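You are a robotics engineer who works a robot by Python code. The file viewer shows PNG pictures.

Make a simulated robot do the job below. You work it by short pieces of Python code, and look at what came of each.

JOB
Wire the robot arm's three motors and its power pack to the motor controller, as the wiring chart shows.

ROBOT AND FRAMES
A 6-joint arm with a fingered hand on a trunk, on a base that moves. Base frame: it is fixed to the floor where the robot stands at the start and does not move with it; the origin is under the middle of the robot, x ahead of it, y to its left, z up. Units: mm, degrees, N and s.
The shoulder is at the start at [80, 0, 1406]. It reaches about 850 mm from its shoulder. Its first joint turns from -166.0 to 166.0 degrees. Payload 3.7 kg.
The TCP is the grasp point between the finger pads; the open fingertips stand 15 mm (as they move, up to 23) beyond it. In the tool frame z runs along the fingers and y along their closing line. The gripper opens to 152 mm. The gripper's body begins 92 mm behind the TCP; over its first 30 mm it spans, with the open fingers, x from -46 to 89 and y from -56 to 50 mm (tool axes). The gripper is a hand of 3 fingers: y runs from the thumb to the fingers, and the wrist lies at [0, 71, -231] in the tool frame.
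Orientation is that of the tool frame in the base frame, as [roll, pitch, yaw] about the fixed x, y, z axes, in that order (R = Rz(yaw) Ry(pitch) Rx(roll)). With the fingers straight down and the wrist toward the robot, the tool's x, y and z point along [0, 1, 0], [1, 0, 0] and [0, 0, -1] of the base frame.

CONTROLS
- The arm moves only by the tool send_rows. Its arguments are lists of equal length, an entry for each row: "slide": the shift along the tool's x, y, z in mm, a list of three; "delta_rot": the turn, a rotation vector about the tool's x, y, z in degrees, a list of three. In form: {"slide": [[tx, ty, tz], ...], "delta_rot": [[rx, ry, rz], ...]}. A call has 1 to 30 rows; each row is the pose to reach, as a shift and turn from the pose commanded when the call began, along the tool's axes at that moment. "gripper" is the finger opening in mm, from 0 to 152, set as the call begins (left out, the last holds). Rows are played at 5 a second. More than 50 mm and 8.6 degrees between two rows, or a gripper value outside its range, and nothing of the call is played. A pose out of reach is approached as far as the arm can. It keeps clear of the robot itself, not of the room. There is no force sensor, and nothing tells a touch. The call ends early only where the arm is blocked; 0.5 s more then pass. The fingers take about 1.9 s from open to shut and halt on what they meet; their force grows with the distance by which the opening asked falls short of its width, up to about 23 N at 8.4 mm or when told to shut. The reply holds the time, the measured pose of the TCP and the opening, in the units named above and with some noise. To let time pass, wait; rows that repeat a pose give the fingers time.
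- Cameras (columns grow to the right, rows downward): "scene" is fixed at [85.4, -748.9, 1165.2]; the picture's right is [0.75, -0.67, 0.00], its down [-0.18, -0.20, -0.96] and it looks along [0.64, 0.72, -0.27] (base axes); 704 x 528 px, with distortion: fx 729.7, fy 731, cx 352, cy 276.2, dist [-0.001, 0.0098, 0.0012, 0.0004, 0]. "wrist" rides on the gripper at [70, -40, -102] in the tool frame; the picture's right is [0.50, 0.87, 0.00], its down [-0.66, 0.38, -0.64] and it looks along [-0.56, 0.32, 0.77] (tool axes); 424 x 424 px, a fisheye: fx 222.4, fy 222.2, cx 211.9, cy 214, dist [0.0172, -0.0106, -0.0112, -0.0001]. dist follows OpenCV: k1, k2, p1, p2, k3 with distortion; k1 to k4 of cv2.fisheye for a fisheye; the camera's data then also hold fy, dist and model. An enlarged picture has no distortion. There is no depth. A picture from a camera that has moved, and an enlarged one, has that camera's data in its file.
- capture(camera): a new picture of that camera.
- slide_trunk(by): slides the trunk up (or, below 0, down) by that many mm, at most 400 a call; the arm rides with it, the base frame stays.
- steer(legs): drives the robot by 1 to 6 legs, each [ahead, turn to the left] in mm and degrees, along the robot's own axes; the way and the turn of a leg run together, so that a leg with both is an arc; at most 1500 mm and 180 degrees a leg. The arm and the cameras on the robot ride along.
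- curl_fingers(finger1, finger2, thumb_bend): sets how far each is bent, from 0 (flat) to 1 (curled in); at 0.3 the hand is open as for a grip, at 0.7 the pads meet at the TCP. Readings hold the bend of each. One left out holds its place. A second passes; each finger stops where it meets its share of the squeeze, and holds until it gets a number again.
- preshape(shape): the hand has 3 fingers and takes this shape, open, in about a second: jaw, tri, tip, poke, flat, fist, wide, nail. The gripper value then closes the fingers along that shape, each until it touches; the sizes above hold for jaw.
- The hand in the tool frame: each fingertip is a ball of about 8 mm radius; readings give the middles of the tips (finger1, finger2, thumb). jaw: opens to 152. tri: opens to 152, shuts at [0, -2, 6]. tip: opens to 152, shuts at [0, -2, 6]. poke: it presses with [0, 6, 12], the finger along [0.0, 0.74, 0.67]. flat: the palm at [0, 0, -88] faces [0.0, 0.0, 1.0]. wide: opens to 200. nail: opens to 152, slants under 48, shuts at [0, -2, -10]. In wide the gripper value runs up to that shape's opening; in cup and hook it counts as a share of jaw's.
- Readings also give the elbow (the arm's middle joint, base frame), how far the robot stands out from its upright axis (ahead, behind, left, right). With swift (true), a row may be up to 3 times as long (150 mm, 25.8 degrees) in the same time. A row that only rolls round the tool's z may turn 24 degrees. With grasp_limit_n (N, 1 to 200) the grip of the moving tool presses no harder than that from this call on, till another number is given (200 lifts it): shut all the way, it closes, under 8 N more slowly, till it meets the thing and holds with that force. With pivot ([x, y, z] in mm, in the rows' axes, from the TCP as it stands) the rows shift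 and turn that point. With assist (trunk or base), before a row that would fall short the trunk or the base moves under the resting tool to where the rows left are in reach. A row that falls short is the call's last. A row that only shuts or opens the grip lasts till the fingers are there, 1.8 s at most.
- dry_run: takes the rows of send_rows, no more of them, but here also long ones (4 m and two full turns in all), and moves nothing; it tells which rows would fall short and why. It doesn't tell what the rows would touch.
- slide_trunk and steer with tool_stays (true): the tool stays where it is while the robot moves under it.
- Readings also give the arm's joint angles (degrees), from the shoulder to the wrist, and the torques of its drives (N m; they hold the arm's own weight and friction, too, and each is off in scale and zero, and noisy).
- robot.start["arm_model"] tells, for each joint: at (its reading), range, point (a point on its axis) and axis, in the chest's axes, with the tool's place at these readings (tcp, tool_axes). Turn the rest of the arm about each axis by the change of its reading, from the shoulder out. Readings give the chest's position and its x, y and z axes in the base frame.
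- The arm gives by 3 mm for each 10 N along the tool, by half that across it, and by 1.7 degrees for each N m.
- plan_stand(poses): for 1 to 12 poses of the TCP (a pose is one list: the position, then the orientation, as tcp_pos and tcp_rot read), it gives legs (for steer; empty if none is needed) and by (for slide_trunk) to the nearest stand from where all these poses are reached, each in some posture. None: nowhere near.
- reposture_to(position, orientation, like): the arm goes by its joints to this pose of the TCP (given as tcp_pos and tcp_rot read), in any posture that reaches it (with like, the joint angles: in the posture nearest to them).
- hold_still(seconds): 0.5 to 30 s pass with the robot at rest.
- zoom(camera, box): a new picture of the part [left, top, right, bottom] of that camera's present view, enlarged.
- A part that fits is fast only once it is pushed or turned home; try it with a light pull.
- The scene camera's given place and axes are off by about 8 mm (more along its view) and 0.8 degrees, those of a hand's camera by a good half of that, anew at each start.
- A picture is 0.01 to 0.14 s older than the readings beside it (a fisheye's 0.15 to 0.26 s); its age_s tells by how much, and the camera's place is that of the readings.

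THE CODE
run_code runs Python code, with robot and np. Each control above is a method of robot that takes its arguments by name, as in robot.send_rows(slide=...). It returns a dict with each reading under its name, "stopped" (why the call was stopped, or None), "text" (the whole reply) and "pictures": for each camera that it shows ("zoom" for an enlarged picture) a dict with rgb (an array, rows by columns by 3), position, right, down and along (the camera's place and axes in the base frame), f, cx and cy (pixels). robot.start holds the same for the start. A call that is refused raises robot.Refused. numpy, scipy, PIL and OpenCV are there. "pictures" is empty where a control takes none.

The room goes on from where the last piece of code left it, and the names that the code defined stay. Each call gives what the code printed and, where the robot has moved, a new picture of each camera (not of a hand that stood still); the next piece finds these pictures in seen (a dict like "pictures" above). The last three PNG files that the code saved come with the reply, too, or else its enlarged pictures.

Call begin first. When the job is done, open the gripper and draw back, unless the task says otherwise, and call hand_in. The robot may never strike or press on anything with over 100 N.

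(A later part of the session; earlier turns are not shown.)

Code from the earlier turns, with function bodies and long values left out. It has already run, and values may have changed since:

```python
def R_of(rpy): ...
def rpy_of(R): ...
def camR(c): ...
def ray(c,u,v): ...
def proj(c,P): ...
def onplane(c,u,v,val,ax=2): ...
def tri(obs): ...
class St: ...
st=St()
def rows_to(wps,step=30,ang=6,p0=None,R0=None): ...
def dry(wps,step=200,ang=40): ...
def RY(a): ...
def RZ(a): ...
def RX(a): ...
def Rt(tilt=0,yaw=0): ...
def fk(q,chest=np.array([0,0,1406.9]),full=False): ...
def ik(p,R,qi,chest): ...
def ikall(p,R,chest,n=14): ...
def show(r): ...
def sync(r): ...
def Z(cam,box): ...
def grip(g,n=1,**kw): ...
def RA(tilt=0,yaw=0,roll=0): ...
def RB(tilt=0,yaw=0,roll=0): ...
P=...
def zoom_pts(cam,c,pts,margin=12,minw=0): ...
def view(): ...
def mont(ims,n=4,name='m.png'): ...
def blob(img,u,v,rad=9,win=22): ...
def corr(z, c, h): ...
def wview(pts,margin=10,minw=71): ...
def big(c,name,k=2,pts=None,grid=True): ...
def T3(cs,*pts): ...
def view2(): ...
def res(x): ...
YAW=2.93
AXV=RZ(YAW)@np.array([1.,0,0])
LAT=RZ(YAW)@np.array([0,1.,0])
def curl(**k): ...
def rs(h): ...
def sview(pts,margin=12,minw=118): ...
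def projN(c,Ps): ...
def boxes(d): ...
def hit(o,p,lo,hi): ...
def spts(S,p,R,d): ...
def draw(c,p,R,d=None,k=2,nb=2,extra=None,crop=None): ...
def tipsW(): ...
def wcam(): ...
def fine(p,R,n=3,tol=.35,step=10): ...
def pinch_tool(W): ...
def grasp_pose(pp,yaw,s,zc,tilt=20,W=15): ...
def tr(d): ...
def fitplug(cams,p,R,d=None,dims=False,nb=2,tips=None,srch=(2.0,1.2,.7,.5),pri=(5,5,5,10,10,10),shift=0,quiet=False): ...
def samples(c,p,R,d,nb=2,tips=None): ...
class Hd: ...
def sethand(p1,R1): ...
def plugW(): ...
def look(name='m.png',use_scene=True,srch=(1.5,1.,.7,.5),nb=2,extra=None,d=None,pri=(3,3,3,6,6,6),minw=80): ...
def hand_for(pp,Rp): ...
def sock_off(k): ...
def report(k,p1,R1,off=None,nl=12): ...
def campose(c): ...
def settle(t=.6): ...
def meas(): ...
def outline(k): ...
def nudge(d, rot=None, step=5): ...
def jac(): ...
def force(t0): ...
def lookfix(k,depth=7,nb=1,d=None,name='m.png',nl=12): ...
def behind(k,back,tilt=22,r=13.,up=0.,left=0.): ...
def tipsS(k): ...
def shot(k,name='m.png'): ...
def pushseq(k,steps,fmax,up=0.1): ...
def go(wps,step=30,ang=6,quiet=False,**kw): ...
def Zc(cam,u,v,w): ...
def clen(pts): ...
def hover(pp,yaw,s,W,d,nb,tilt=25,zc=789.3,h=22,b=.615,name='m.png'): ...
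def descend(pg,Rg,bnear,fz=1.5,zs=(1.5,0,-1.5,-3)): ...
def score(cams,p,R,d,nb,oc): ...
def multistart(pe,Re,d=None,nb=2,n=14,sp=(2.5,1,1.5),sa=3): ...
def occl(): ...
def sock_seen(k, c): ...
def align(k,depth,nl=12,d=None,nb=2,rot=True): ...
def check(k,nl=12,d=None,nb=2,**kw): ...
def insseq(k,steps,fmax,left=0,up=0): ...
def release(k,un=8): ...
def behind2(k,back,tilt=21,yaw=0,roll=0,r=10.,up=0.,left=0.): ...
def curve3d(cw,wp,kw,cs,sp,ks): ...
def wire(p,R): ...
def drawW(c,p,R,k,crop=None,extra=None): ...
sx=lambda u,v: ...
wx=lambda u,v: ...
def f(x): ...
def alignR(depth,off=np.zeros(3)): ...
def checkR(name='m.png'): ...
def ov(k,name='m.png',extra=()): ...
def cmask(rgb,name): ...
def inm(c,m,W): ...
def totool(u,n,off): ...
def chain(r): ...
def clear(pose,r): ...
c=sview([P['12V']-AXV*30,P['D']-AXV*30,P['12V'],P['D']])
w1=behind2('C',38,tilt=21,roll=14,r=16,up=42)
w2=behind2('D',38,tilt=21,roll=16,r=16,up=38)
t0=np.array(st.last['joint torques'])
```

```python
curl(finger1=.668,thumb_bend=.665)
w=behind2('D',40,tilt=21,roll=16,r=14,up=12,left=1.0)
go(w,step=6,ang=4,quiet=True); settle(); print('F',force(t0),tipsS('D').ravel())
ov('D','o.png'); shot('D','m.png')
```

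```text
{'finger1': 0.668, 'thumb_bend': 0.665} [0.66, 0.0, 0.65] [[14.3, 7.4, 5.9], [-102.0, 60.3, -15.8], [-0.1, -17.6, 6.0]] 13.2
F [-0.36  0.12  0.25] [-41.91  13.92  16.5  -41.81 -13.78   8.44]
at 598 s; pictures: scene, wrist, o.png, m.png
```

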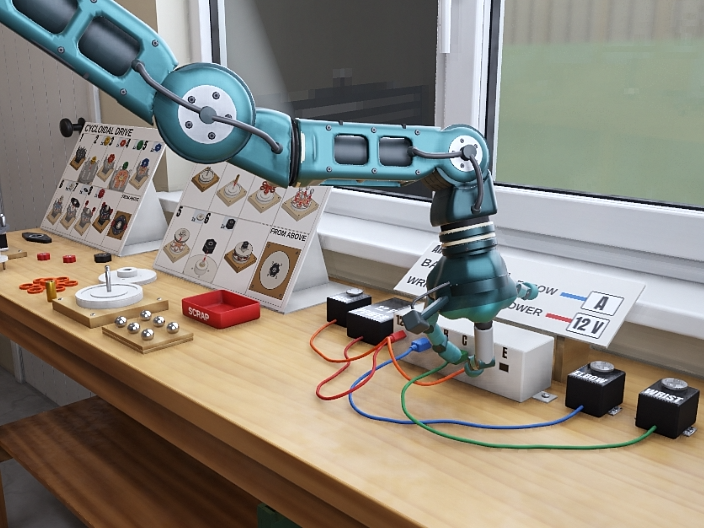

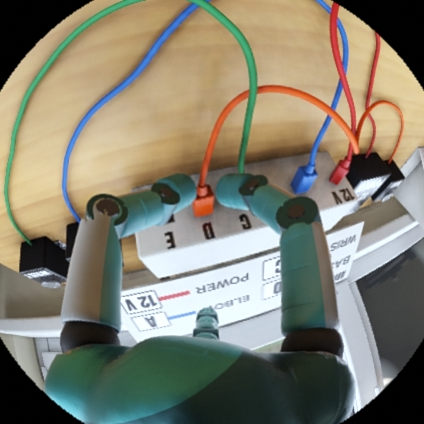

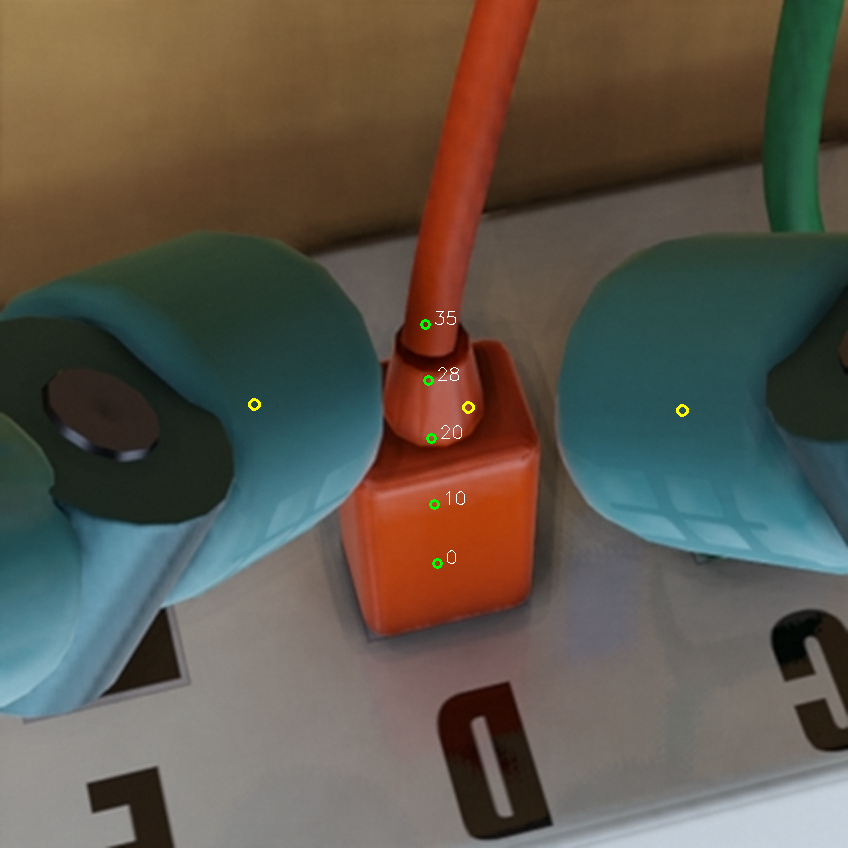

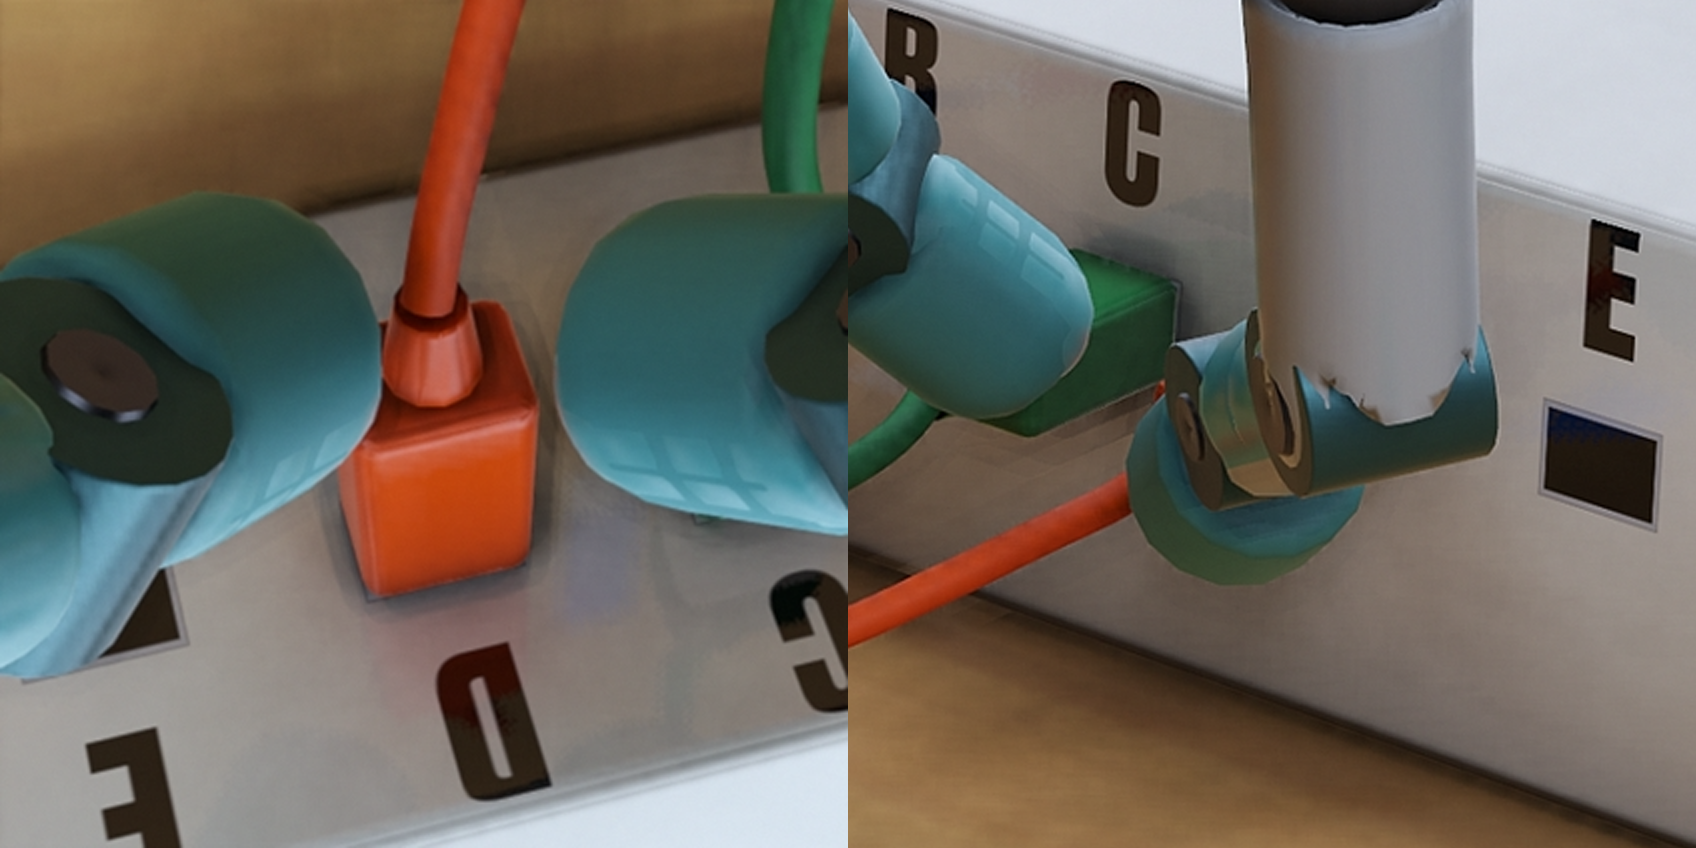

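```python
nudge([1.0,0,-11.5],step=3); print('F',force(t0),tipsS('D').ravel())
curl(finger1=.685,thumb_bend=.68); settle(.5); print('F',force(t0),tipsS('D').ravel())
t0=np.array(st.last['joint torques'])
ov('D','o.png'); shot('D','m.png')
```

```text
m-cmd [ 0.75 -0.5   2.68] tq [0.12, 16.2, 0.49, 5.01, -0.27, 0.1, 0.02] [14.3, 7.4, 5.9] [-0.1, -17.6, 6.0]
F [-0.75  0.28  0.45] [-41.33  14.92   5.48 -41.2  -12.8   -2.52]
{'finger1': 0.685, 'thumb_bend': 0.68} [0.68, 0.0, 0.67] [[10.6, 6.0, 5.9], [-102.0, 60.3, -15.8], [-0.4, -13.6, 5.3]] 6.7
F [-0.6   0.35  0.62] [-39.08  11.74   5.61 -39.46 -10.    -0.1 ]
at 601 s; pictures: scene, wrist, o.png, m.png
```

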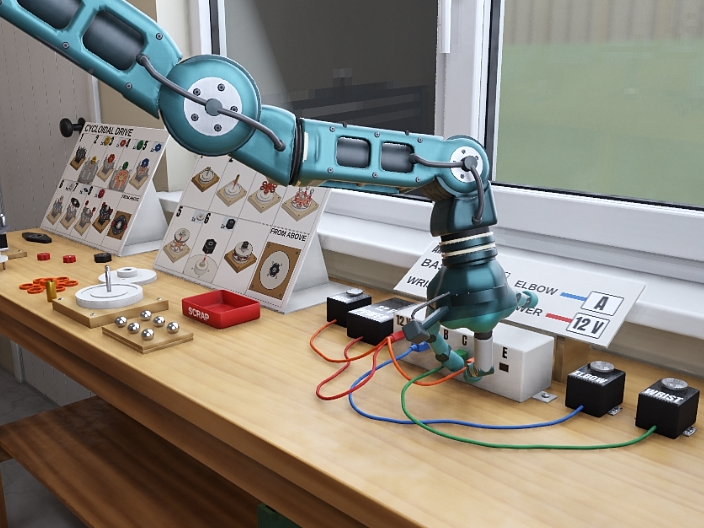

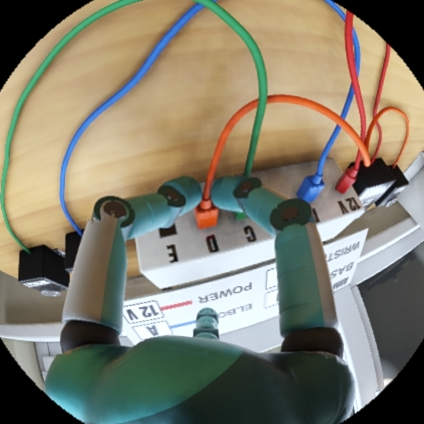

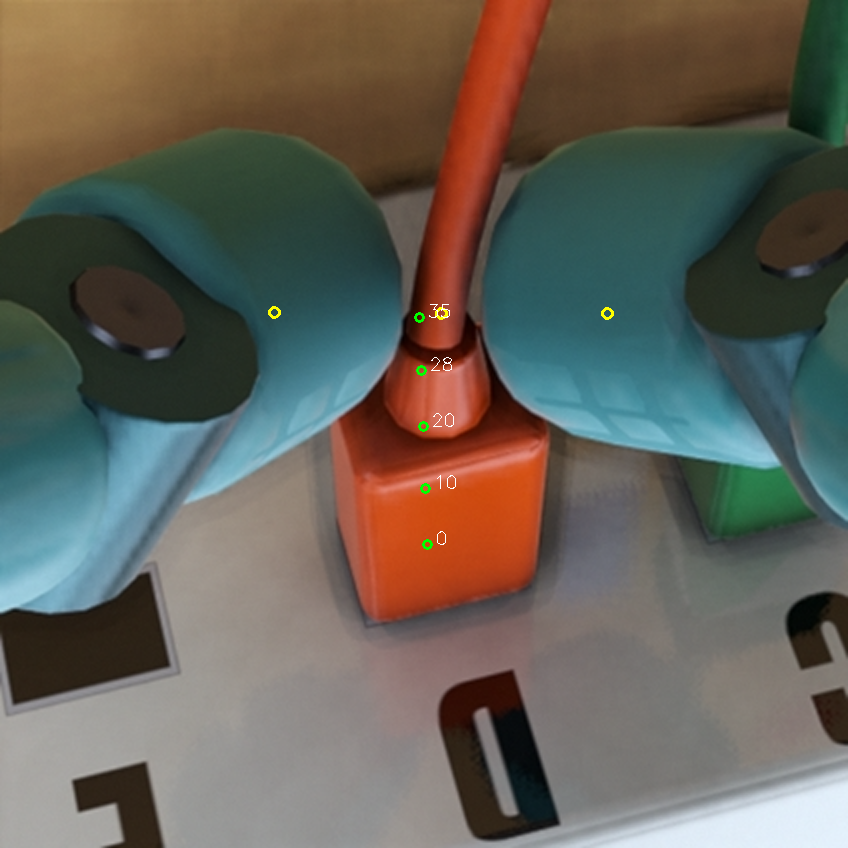

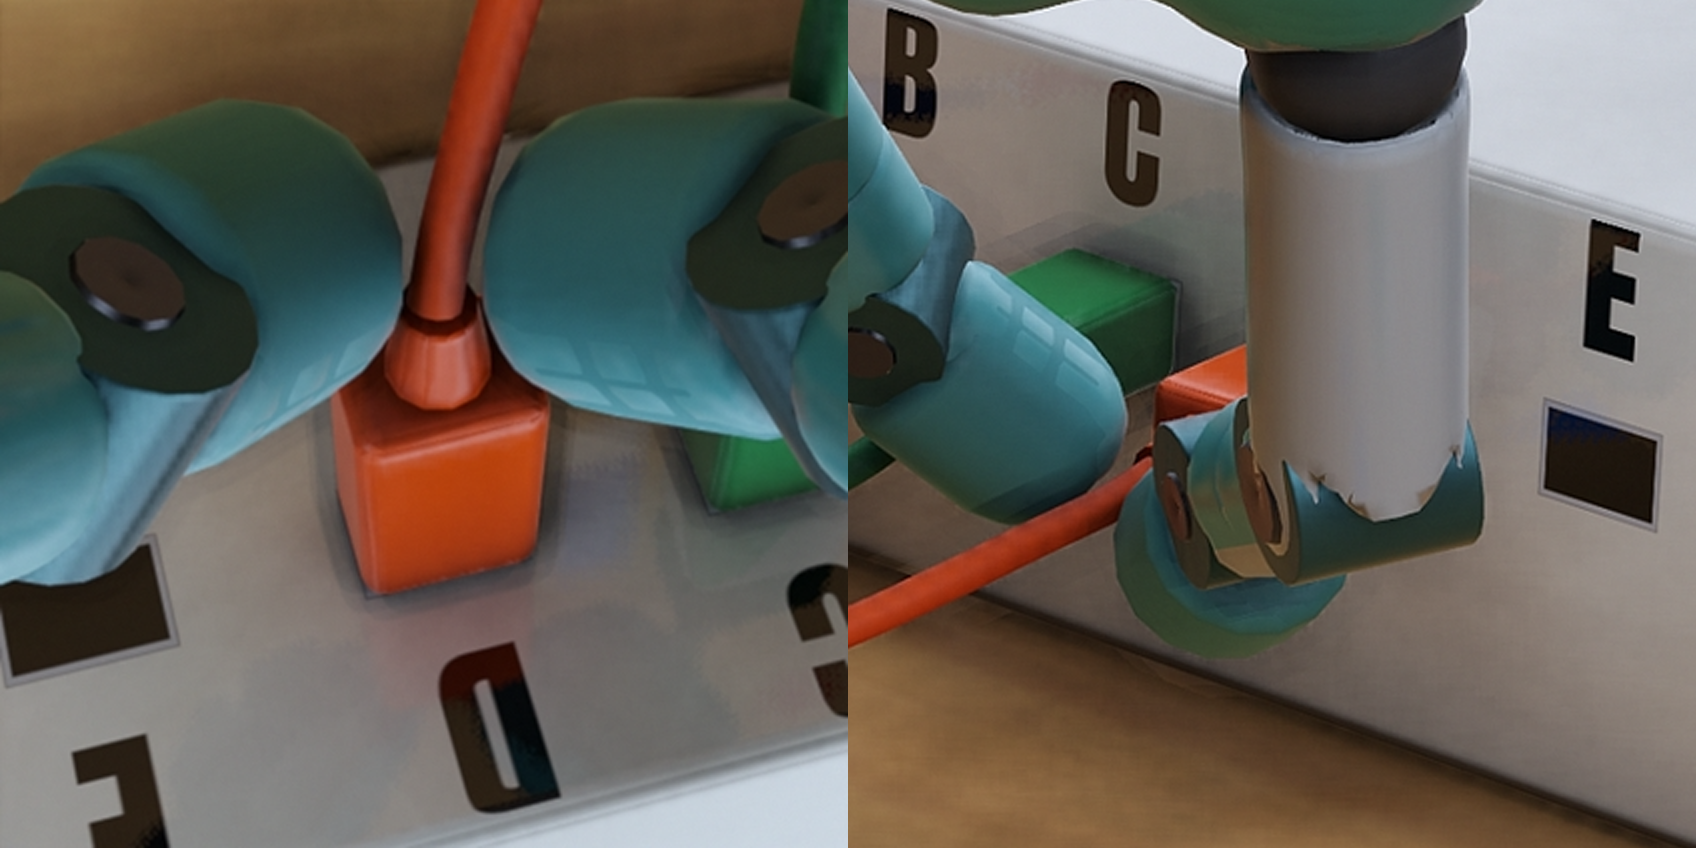

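```python
nudge([5,-1.0,0],step=2); print('F',force(t0),tipsS('D').ravel())
insseq('D',[2.5,2.5,2.5,2.5],11,left=-.5,up=-.5)
```

```text
m-cmd [ 1.11 -0.94  1.16] tq [0.5, 17.13, 0.46, 4.71, -0.29, 0.27, 0.08] [10.4, 6.1, 5.0] [-0.4, -13.6, 5.3]
F [-0.63 -0.5   1.13] [-33.74  10.04   4.88 -34.   -11.43  -1.73]
m-cmd [-1.3  -0.99  1.42] tq [-0.19, 18.65, 0.11, 5.34, -0.11, 0.84, 0.3] [10.3, 5.5, 4.7] [-0.4, -11.7, 6.3]
F [ 1.63 -0.38  1.89] [-33.96   8.89   4.7  -32.68 -10.22  -2.09]
m-cmd [-2.96 -2.19  2.29] tq [-1.42, 19.25, 0.13, 6.82, 0.23, 1.72, 0.73] [10.8, 5.7, 7.9] [0.3, -12.0, 6.7]
F [ 7.39 -0.97 -1.31] [-32.33   8.95   2.73 -32.44 -11.16  -1.81]
m-cmd [-3.04 -1.71  0.37] tq [-1.66, 20.35, 0.54, 7.1, 0.54, 1.82, 0.75] [12.1, 6.8, 5.7] [-0.9, -12.5, 7.0]
F [ 7.06 -0.21  1.02] [-31.23  10.46   3.02 -29.2  -11.67  -4.  ]
m-cmd [-7.32 -0.3   1.13] tq [-2.7, 21.72, 0.28, 7.95, 0.81, 2.38, 0.94] [11.8, 6.0, 6.0] [0.1, -11.7, 6.0]
F [9.86 0.32 1.41] [-33.11  11.13   3.28 -31.8   -9.33  -2.16]
at 609 s; pictures: scene, wrist, a.png
```

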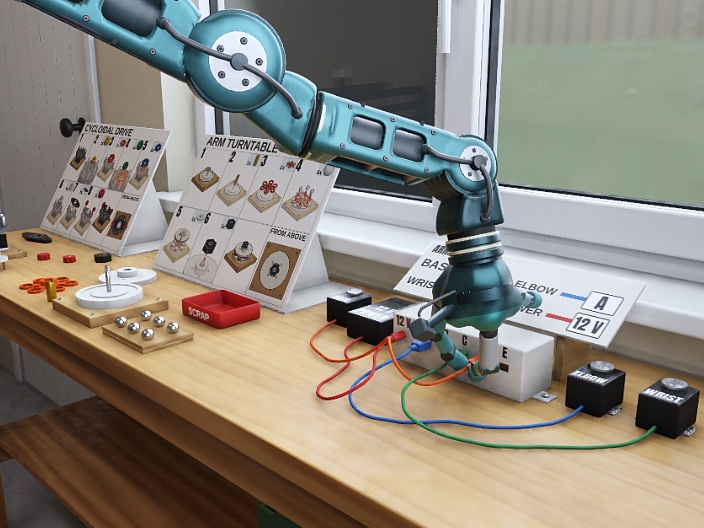

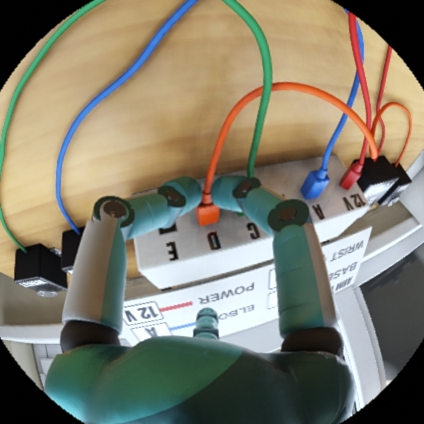

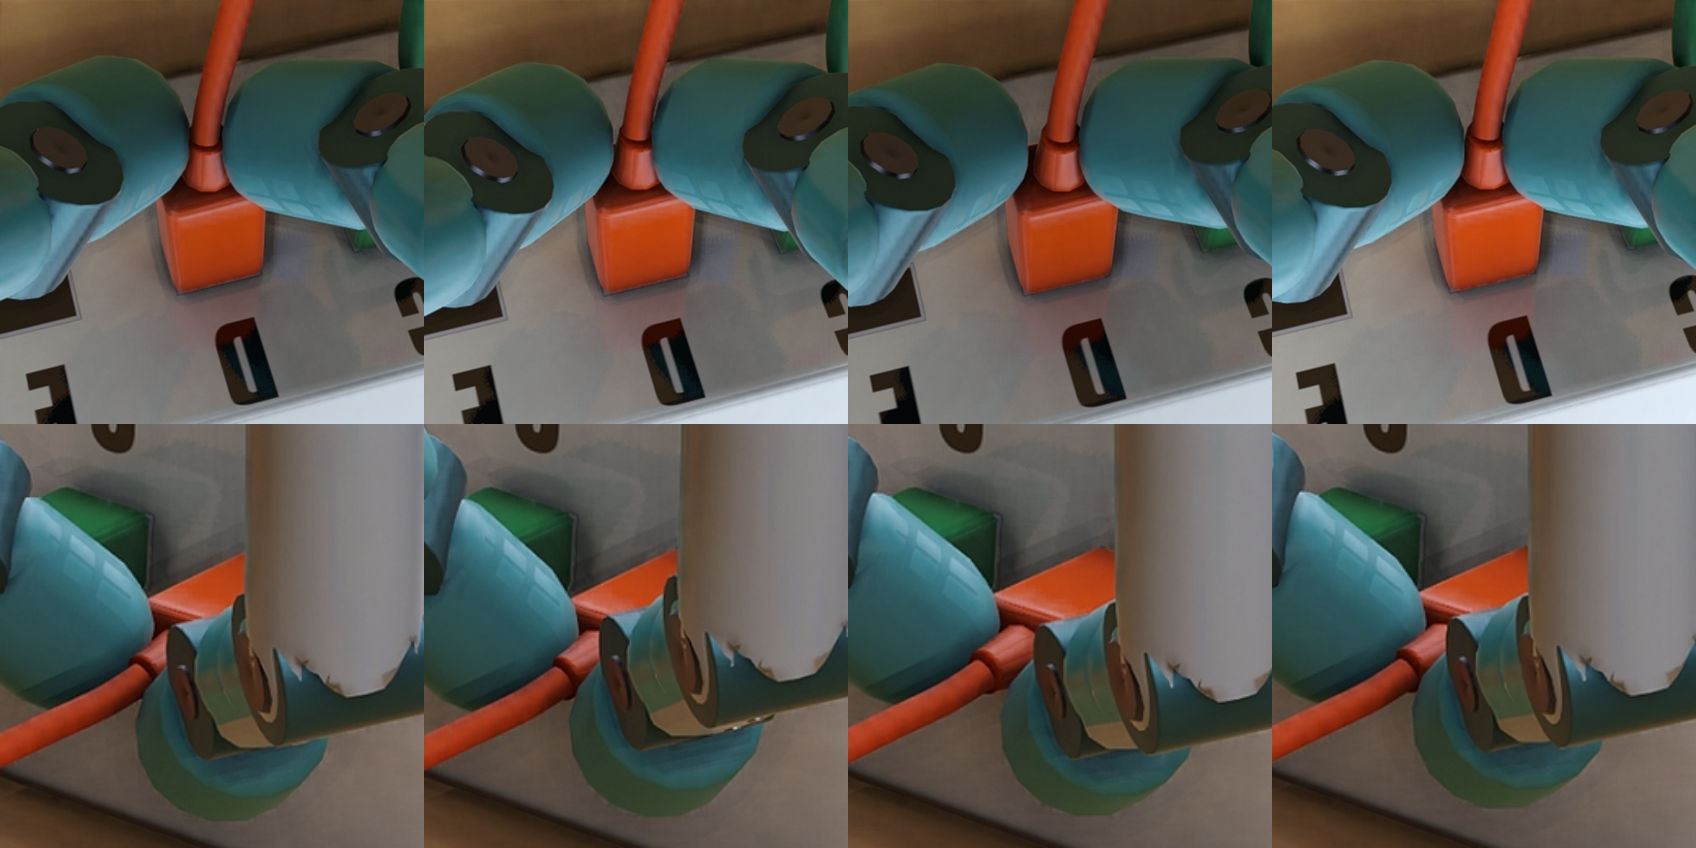

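```python
insseq('D',[2.5],15)
nudge([-17,0,0],step=2.5); print('F',force(t0),tipsS('D').ravel())
curl(finger1=.668,thumb_bend=.66); settle(.5); print('F',force(t0),tipsS('D').ravel())
nudge([0,0,42],step=6); print('F',force(t0),tipsS('D').ravel())
c=sview([P['12V']-AXV*30,P['D']-AXV*30,P['12V'],P['D']]); big(c,'s.png',2)
shot('D','m.png')
```

```text
!!! time_s: 609.3
tcp_pos: [750.5, -229.8, 828.1]
tcp_rot: [155.5, 8.8, 148.4]
finger_gap: 6.2
shape: fingers
bend: [0.68, 0.0, 0.67]
fingertips: [[11.8, 6.0, 6.0], [-102.0, 60.3, -15.8], [0.1, -11.7, 6.0]]
joint angles: [26.0, 55.0, 0.0, 17.9, -17.9, -66.9, -77.0]
joint torques: [-2.56, 21.26, 0.2, 8.3, 0.85, 2.38, 0.95]
elbow: [490.2, -129.7, 1172.8]
out of reach, approached as far as the arm can: row 1 (row 1: the arm is stretched; short by 3.0 mm and 0.0 degrees)
joints allow a turn about the tool's z of: [0.0, -80.0]
trunk travel left (down, up): [-701.0, 139.0]
robot x, y, heading: [142.8, -1.0, -0.2]
stands out: [729.0, 268.0, 304.0, 311.0]
chest position: [138.6, 0.5, 1341.8]
chest axes: [[1.0, 0.0, 0.0017], [0.0, 1.0, 0.0001], [-0.0017, -0.0001, 1.0]]
Traceback (most recent call last):
  File "code129", line 1, in <module>
    insseq('D',[2.5],15)
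    ~~~~~~^^^^^^^^^^^^^^
  File "code56", line 6, in insseq
    nudge([dx,left,up],step=1.5); F=force(t0); print('F',F,tipsS(k).ravel()); left=up=0
    ~~~~~^^^^^^^^^^^^^^^^^^^^^^^
  File "code34", line 10, in nudge
    go((p,R),step=step,ang=3,quiet=True); settle(); print('m-cmd',RS.T@(st.m[0]-st.p),'tq',st.last['joint torques'],st.last['fingertips'][0],st.last['fingertips'][2])
    ~~^^^^^^^^^^^^^^^^^^^^^^^^^^^^^^^^^^
  File "code42", line 13, in go
    print('!!!',r['text']); sync(r); raise RuntimeError('move stopped')
                                     ^^^^^^^^^^^^^^^^^^^^^^^^^^^^^^^^^^
RuntimeError: move stopped
at 609 s; pictures: scene, wrist
```

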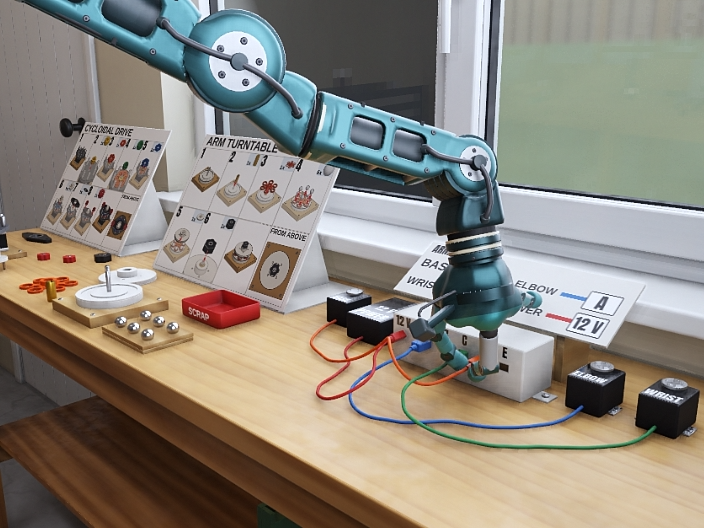

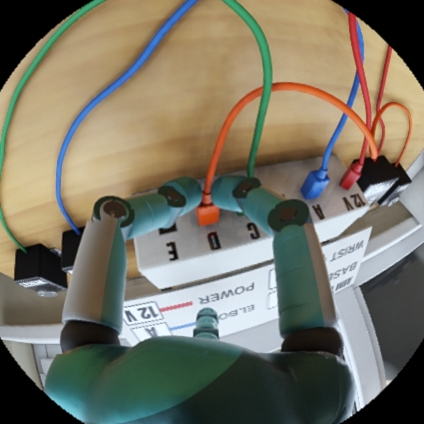

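```python
nudge([-14,0,0],step=2.5); print('F',force(t0),tipsS('D').ravel())
shot('D','m.png')
```

```text
m-cmd [7.3  1.95 1.02] tq [0.37, 16.61, 0.26, 5.02, -0.24, 0.15, 0.04] [11.8, 6.0, 6.0] [0.1, -11.7, 6.0]
F [-0.34 -0.39  0.43] [-39.98  12.81   3.88 -38.68  -7.67  -1.52]
at 612 s; pictures: scene, wrist, m.png
```

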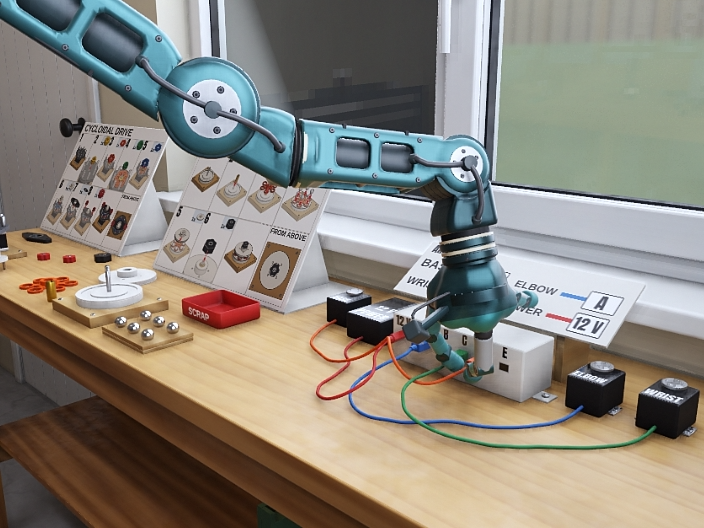

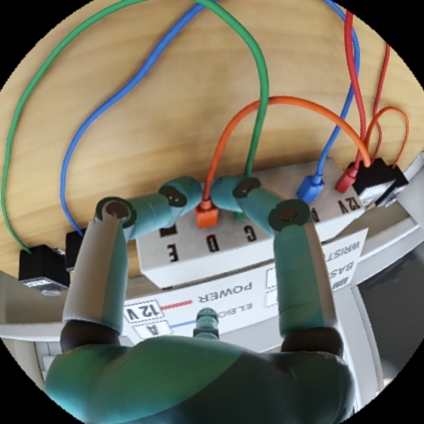

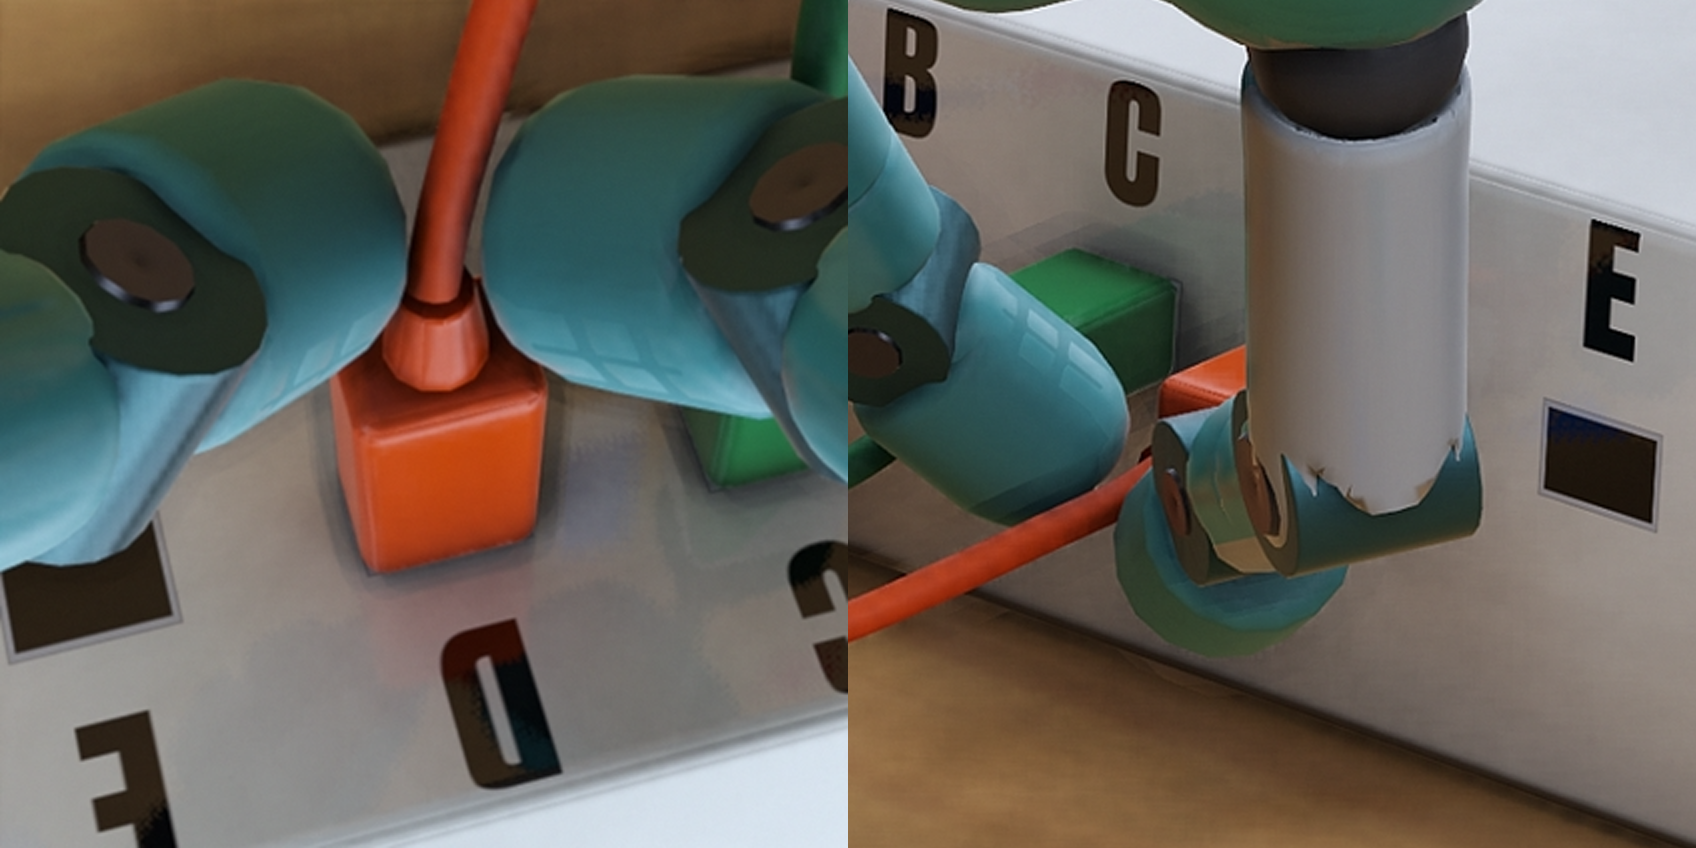

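```python
sync(st.last)
curl(finger1=.668,thumb_bend=.66); settle(.5); print('F',force(t0),tipsS('D').ravel())
nudge([-1,0,50],step=6); print('F',force(t0),tipsS('D').ravel())
c=sview([P['12V']-AXV*30,P['D']-AXV*30,P['12V'],P['D']]); big(c,'s.png',2)
shot('D','m.png')
```

```text
{'finger1': 0.668, 'thumb_bend': 0.66} [0.66, 0.0, 0.66] [[13.9, 8.0, 6.2], [-102.0, 60.3, -15.8], [-0.4, -15.8, 6.0]] 12.7
F [-0.61 -0.3   0.71] [-40.67  15.71   4.19 -40.15 -11.07  -3.13]
m-cmd [0.35 1.03 0.83] tq [0.41, 16.78, 0.04, 5.32, -0.29, 0.15, 0.03] [13.9, 8.0, 6.2] [-0.4, -15.8, 6.0]
F [-0.35 -0.49  0.82] [-42.02  15.57  54.43 -41.48 -11.2   47.07]
at 616 s; pictures: scene, wrist, s.png, m.png
```

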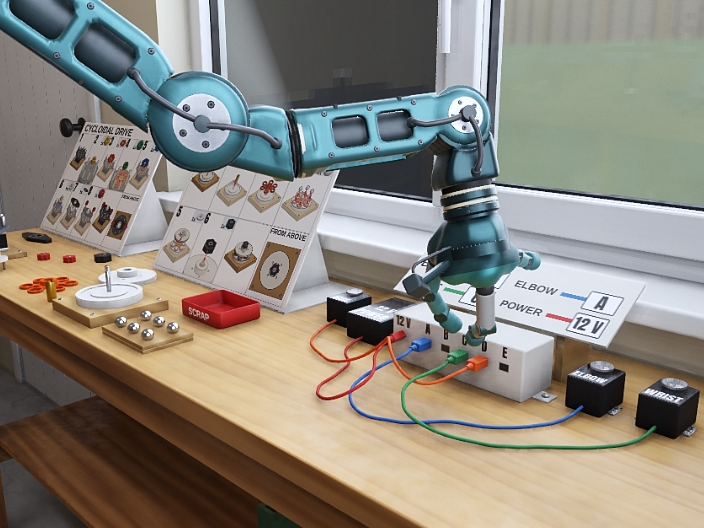

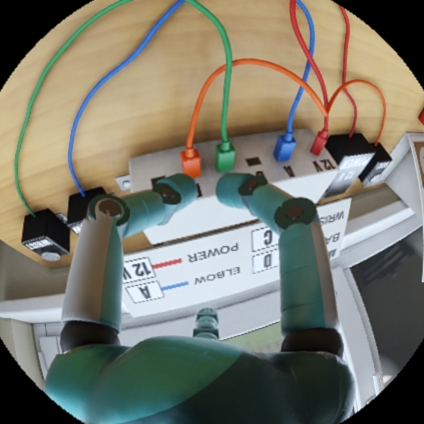

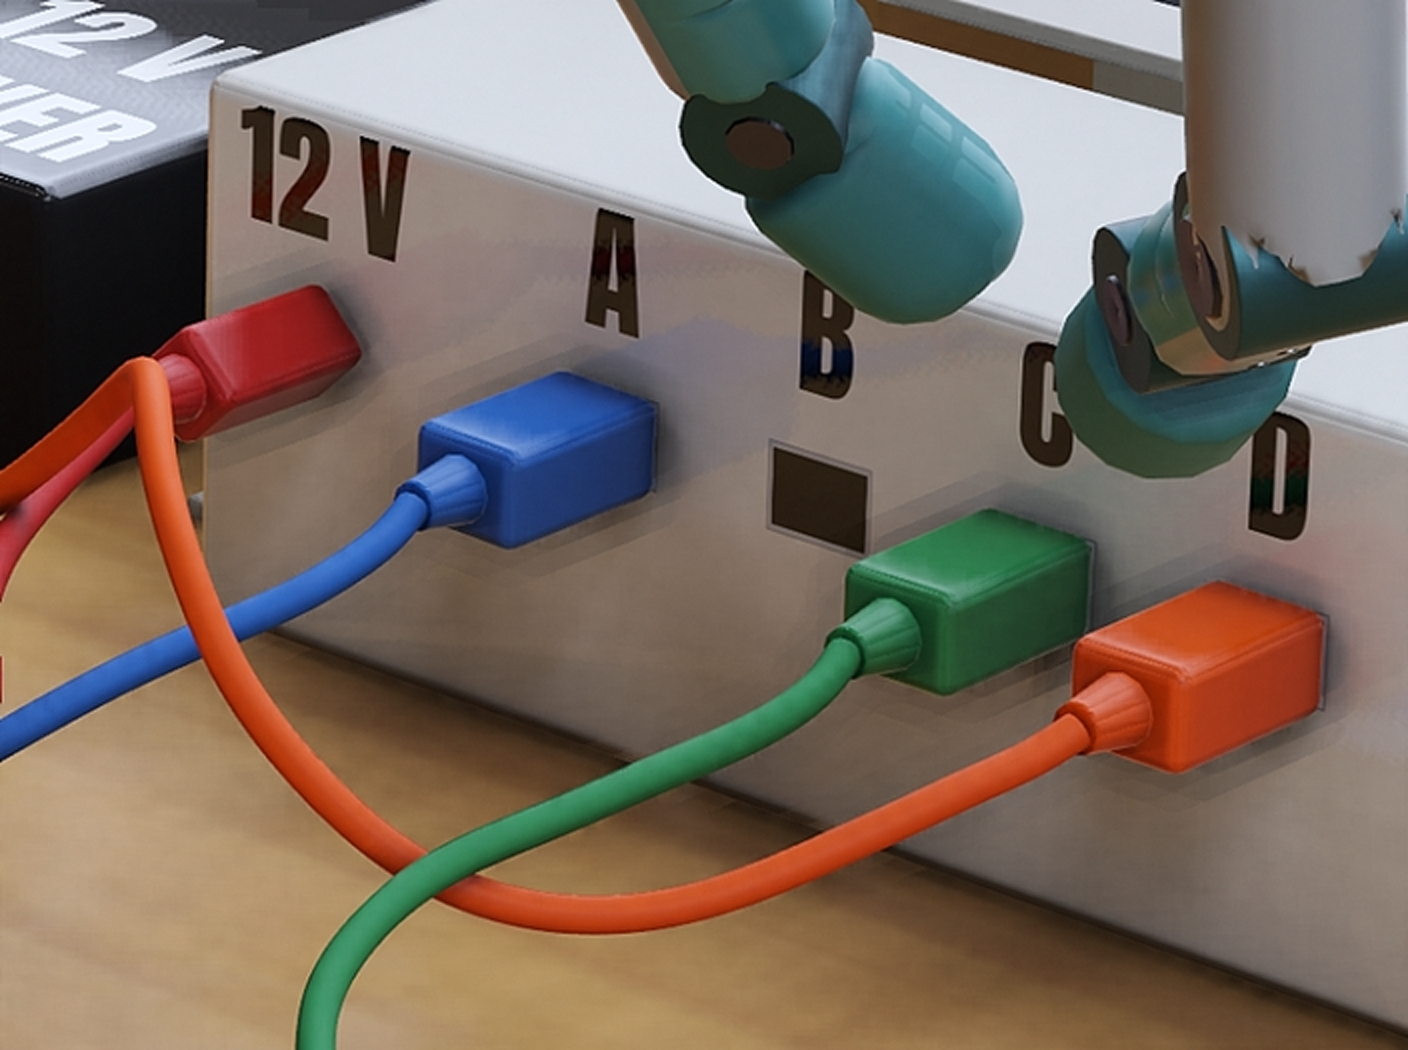

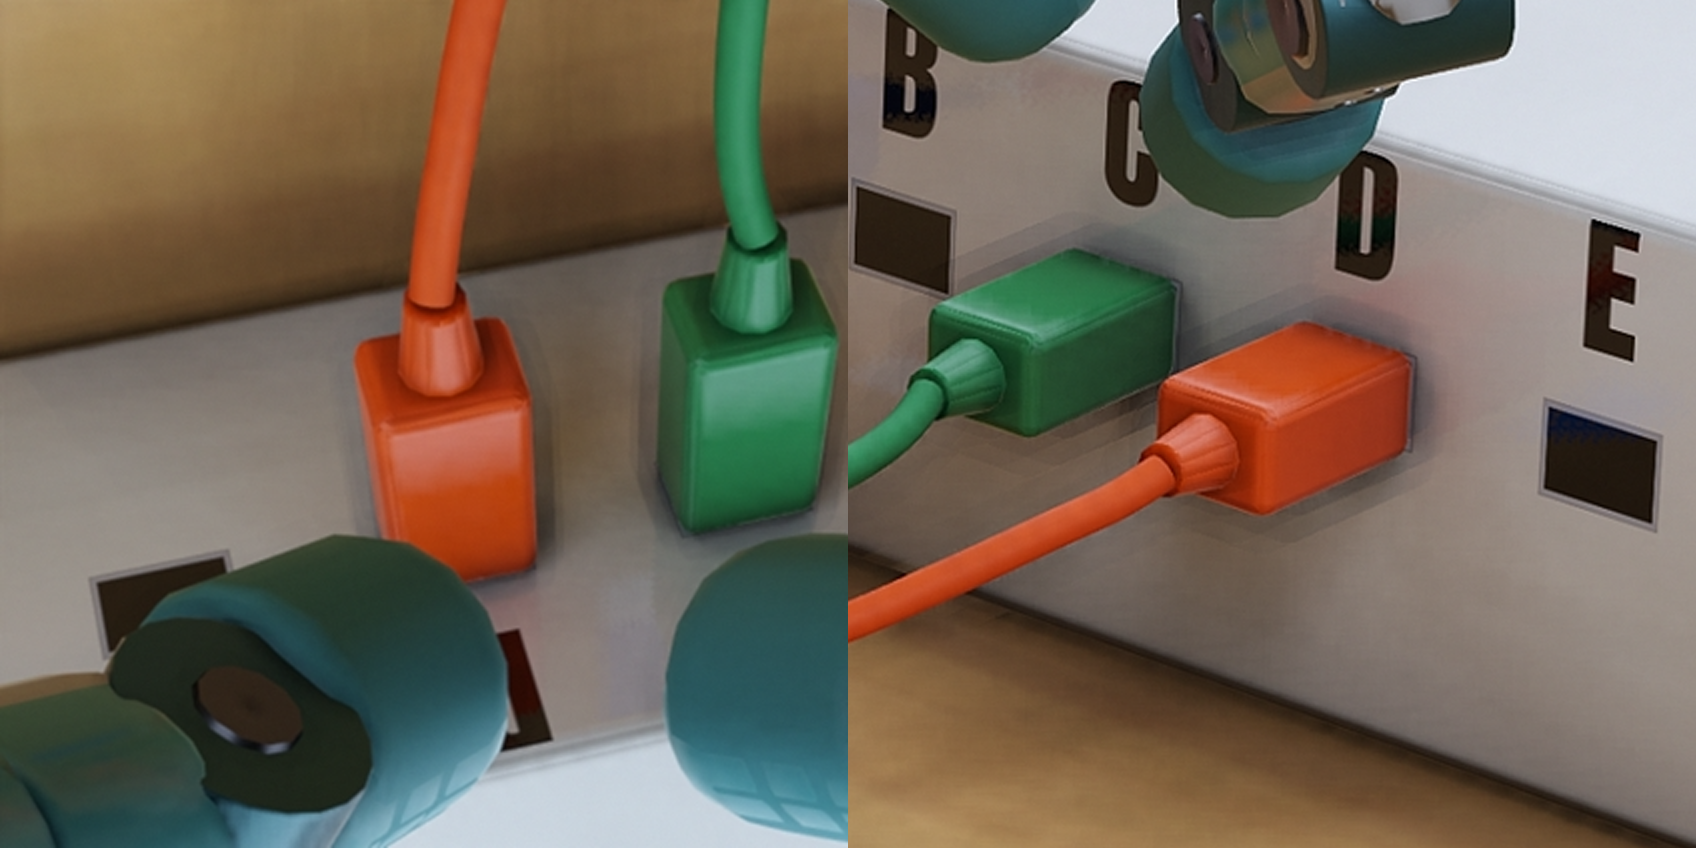

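```python
w1=(st.p+np.array([-10,0,50.]),RB(30,YAW,10))
w2=(st.p+np.array([-90,0,110.]),RB(45,YAW,0))
w3=(st.p+np.array([-170,0,150.]),RB(50,YAW,0))
print(dry([w1,w2,w3],25,6))
```

```text
every row is in reach
fingertips at the last pose, as now bent (base frame): [[571.0, -215.0, 1019.0], [637.0, -225.0, 1131.0], [572.0, -242.0, 1020.0]]
at 616 s; pictures: scene, wrist
```

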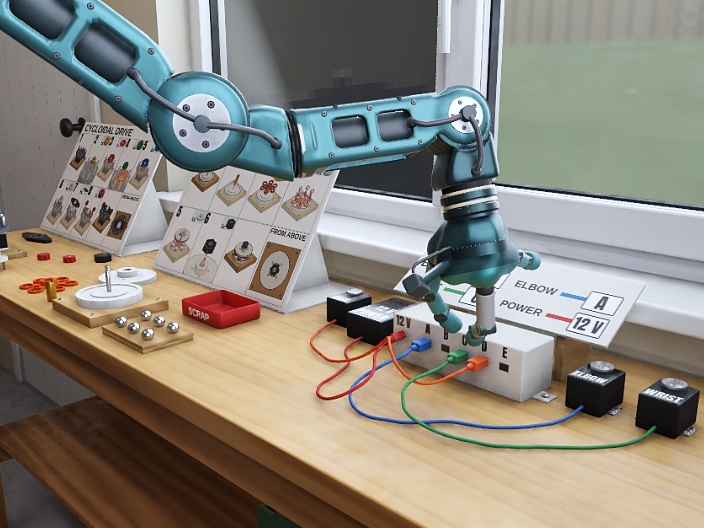

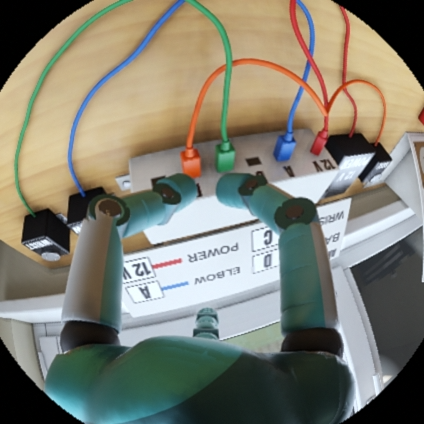

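```python
go([w1,w2,w3],step=14,ang=4,quiet=True)
r=robot.preshape(shape='jaw'); print(r['text'])
r=robot.hold_still(seconds=8)
c=sview([P['12V']-AXV*30,P['D']-AXV*30,P['12V'],P['D']]); big(c,'s.png',2)
c=robot.zoom(camera='scene',box=[290,200,704,510])['pictures']['zoom']; big(c,'m.png',2)
cw=wview([P['12V']+LAT*150,P['E']-LAT*150,P['A']-AXV*100],minw=150); big(cw,'o.png',3)
```

```text
time_s: 621.1
tcp_pos: [572.0, -229.1, 1028.1]
tcp_rot: [149.3, 41.2, 140.9]
finger_gap: 109.4
shape: jaw
bend: [0.4, 0.4, 0.42]
fingertips: [[56.1, 31.6, 6.6], [-56.9, 32.8, 6.9], [0.2, -63.9, 5.8]]
joint angles: [41.6, 8.8, 0.0, 137.0, -8.0, -104.2, -93.8]
joint torques: [0.36, 8.3, 0.14, 4.21, -0.1, 0.66, 0.12]
elbow: [285.3, -57.2, 1006.8]
trunk travel left (down, up): [-701.0, 139.0]
robot x, y, heading: [142.8, -1.0, -0.2]
stands out: [491.0, 268.0, 304.0, 311.0]
chest position: [139.9, -0.3, 1339.7]
chest axes: [[1.0, 0.0, 0.0], [0.0, 1.0, 0.0], [0.0, 0.0, 1.0]]
at 629 s; pictures: scene, wrist, s.png, m.png, o.png
```

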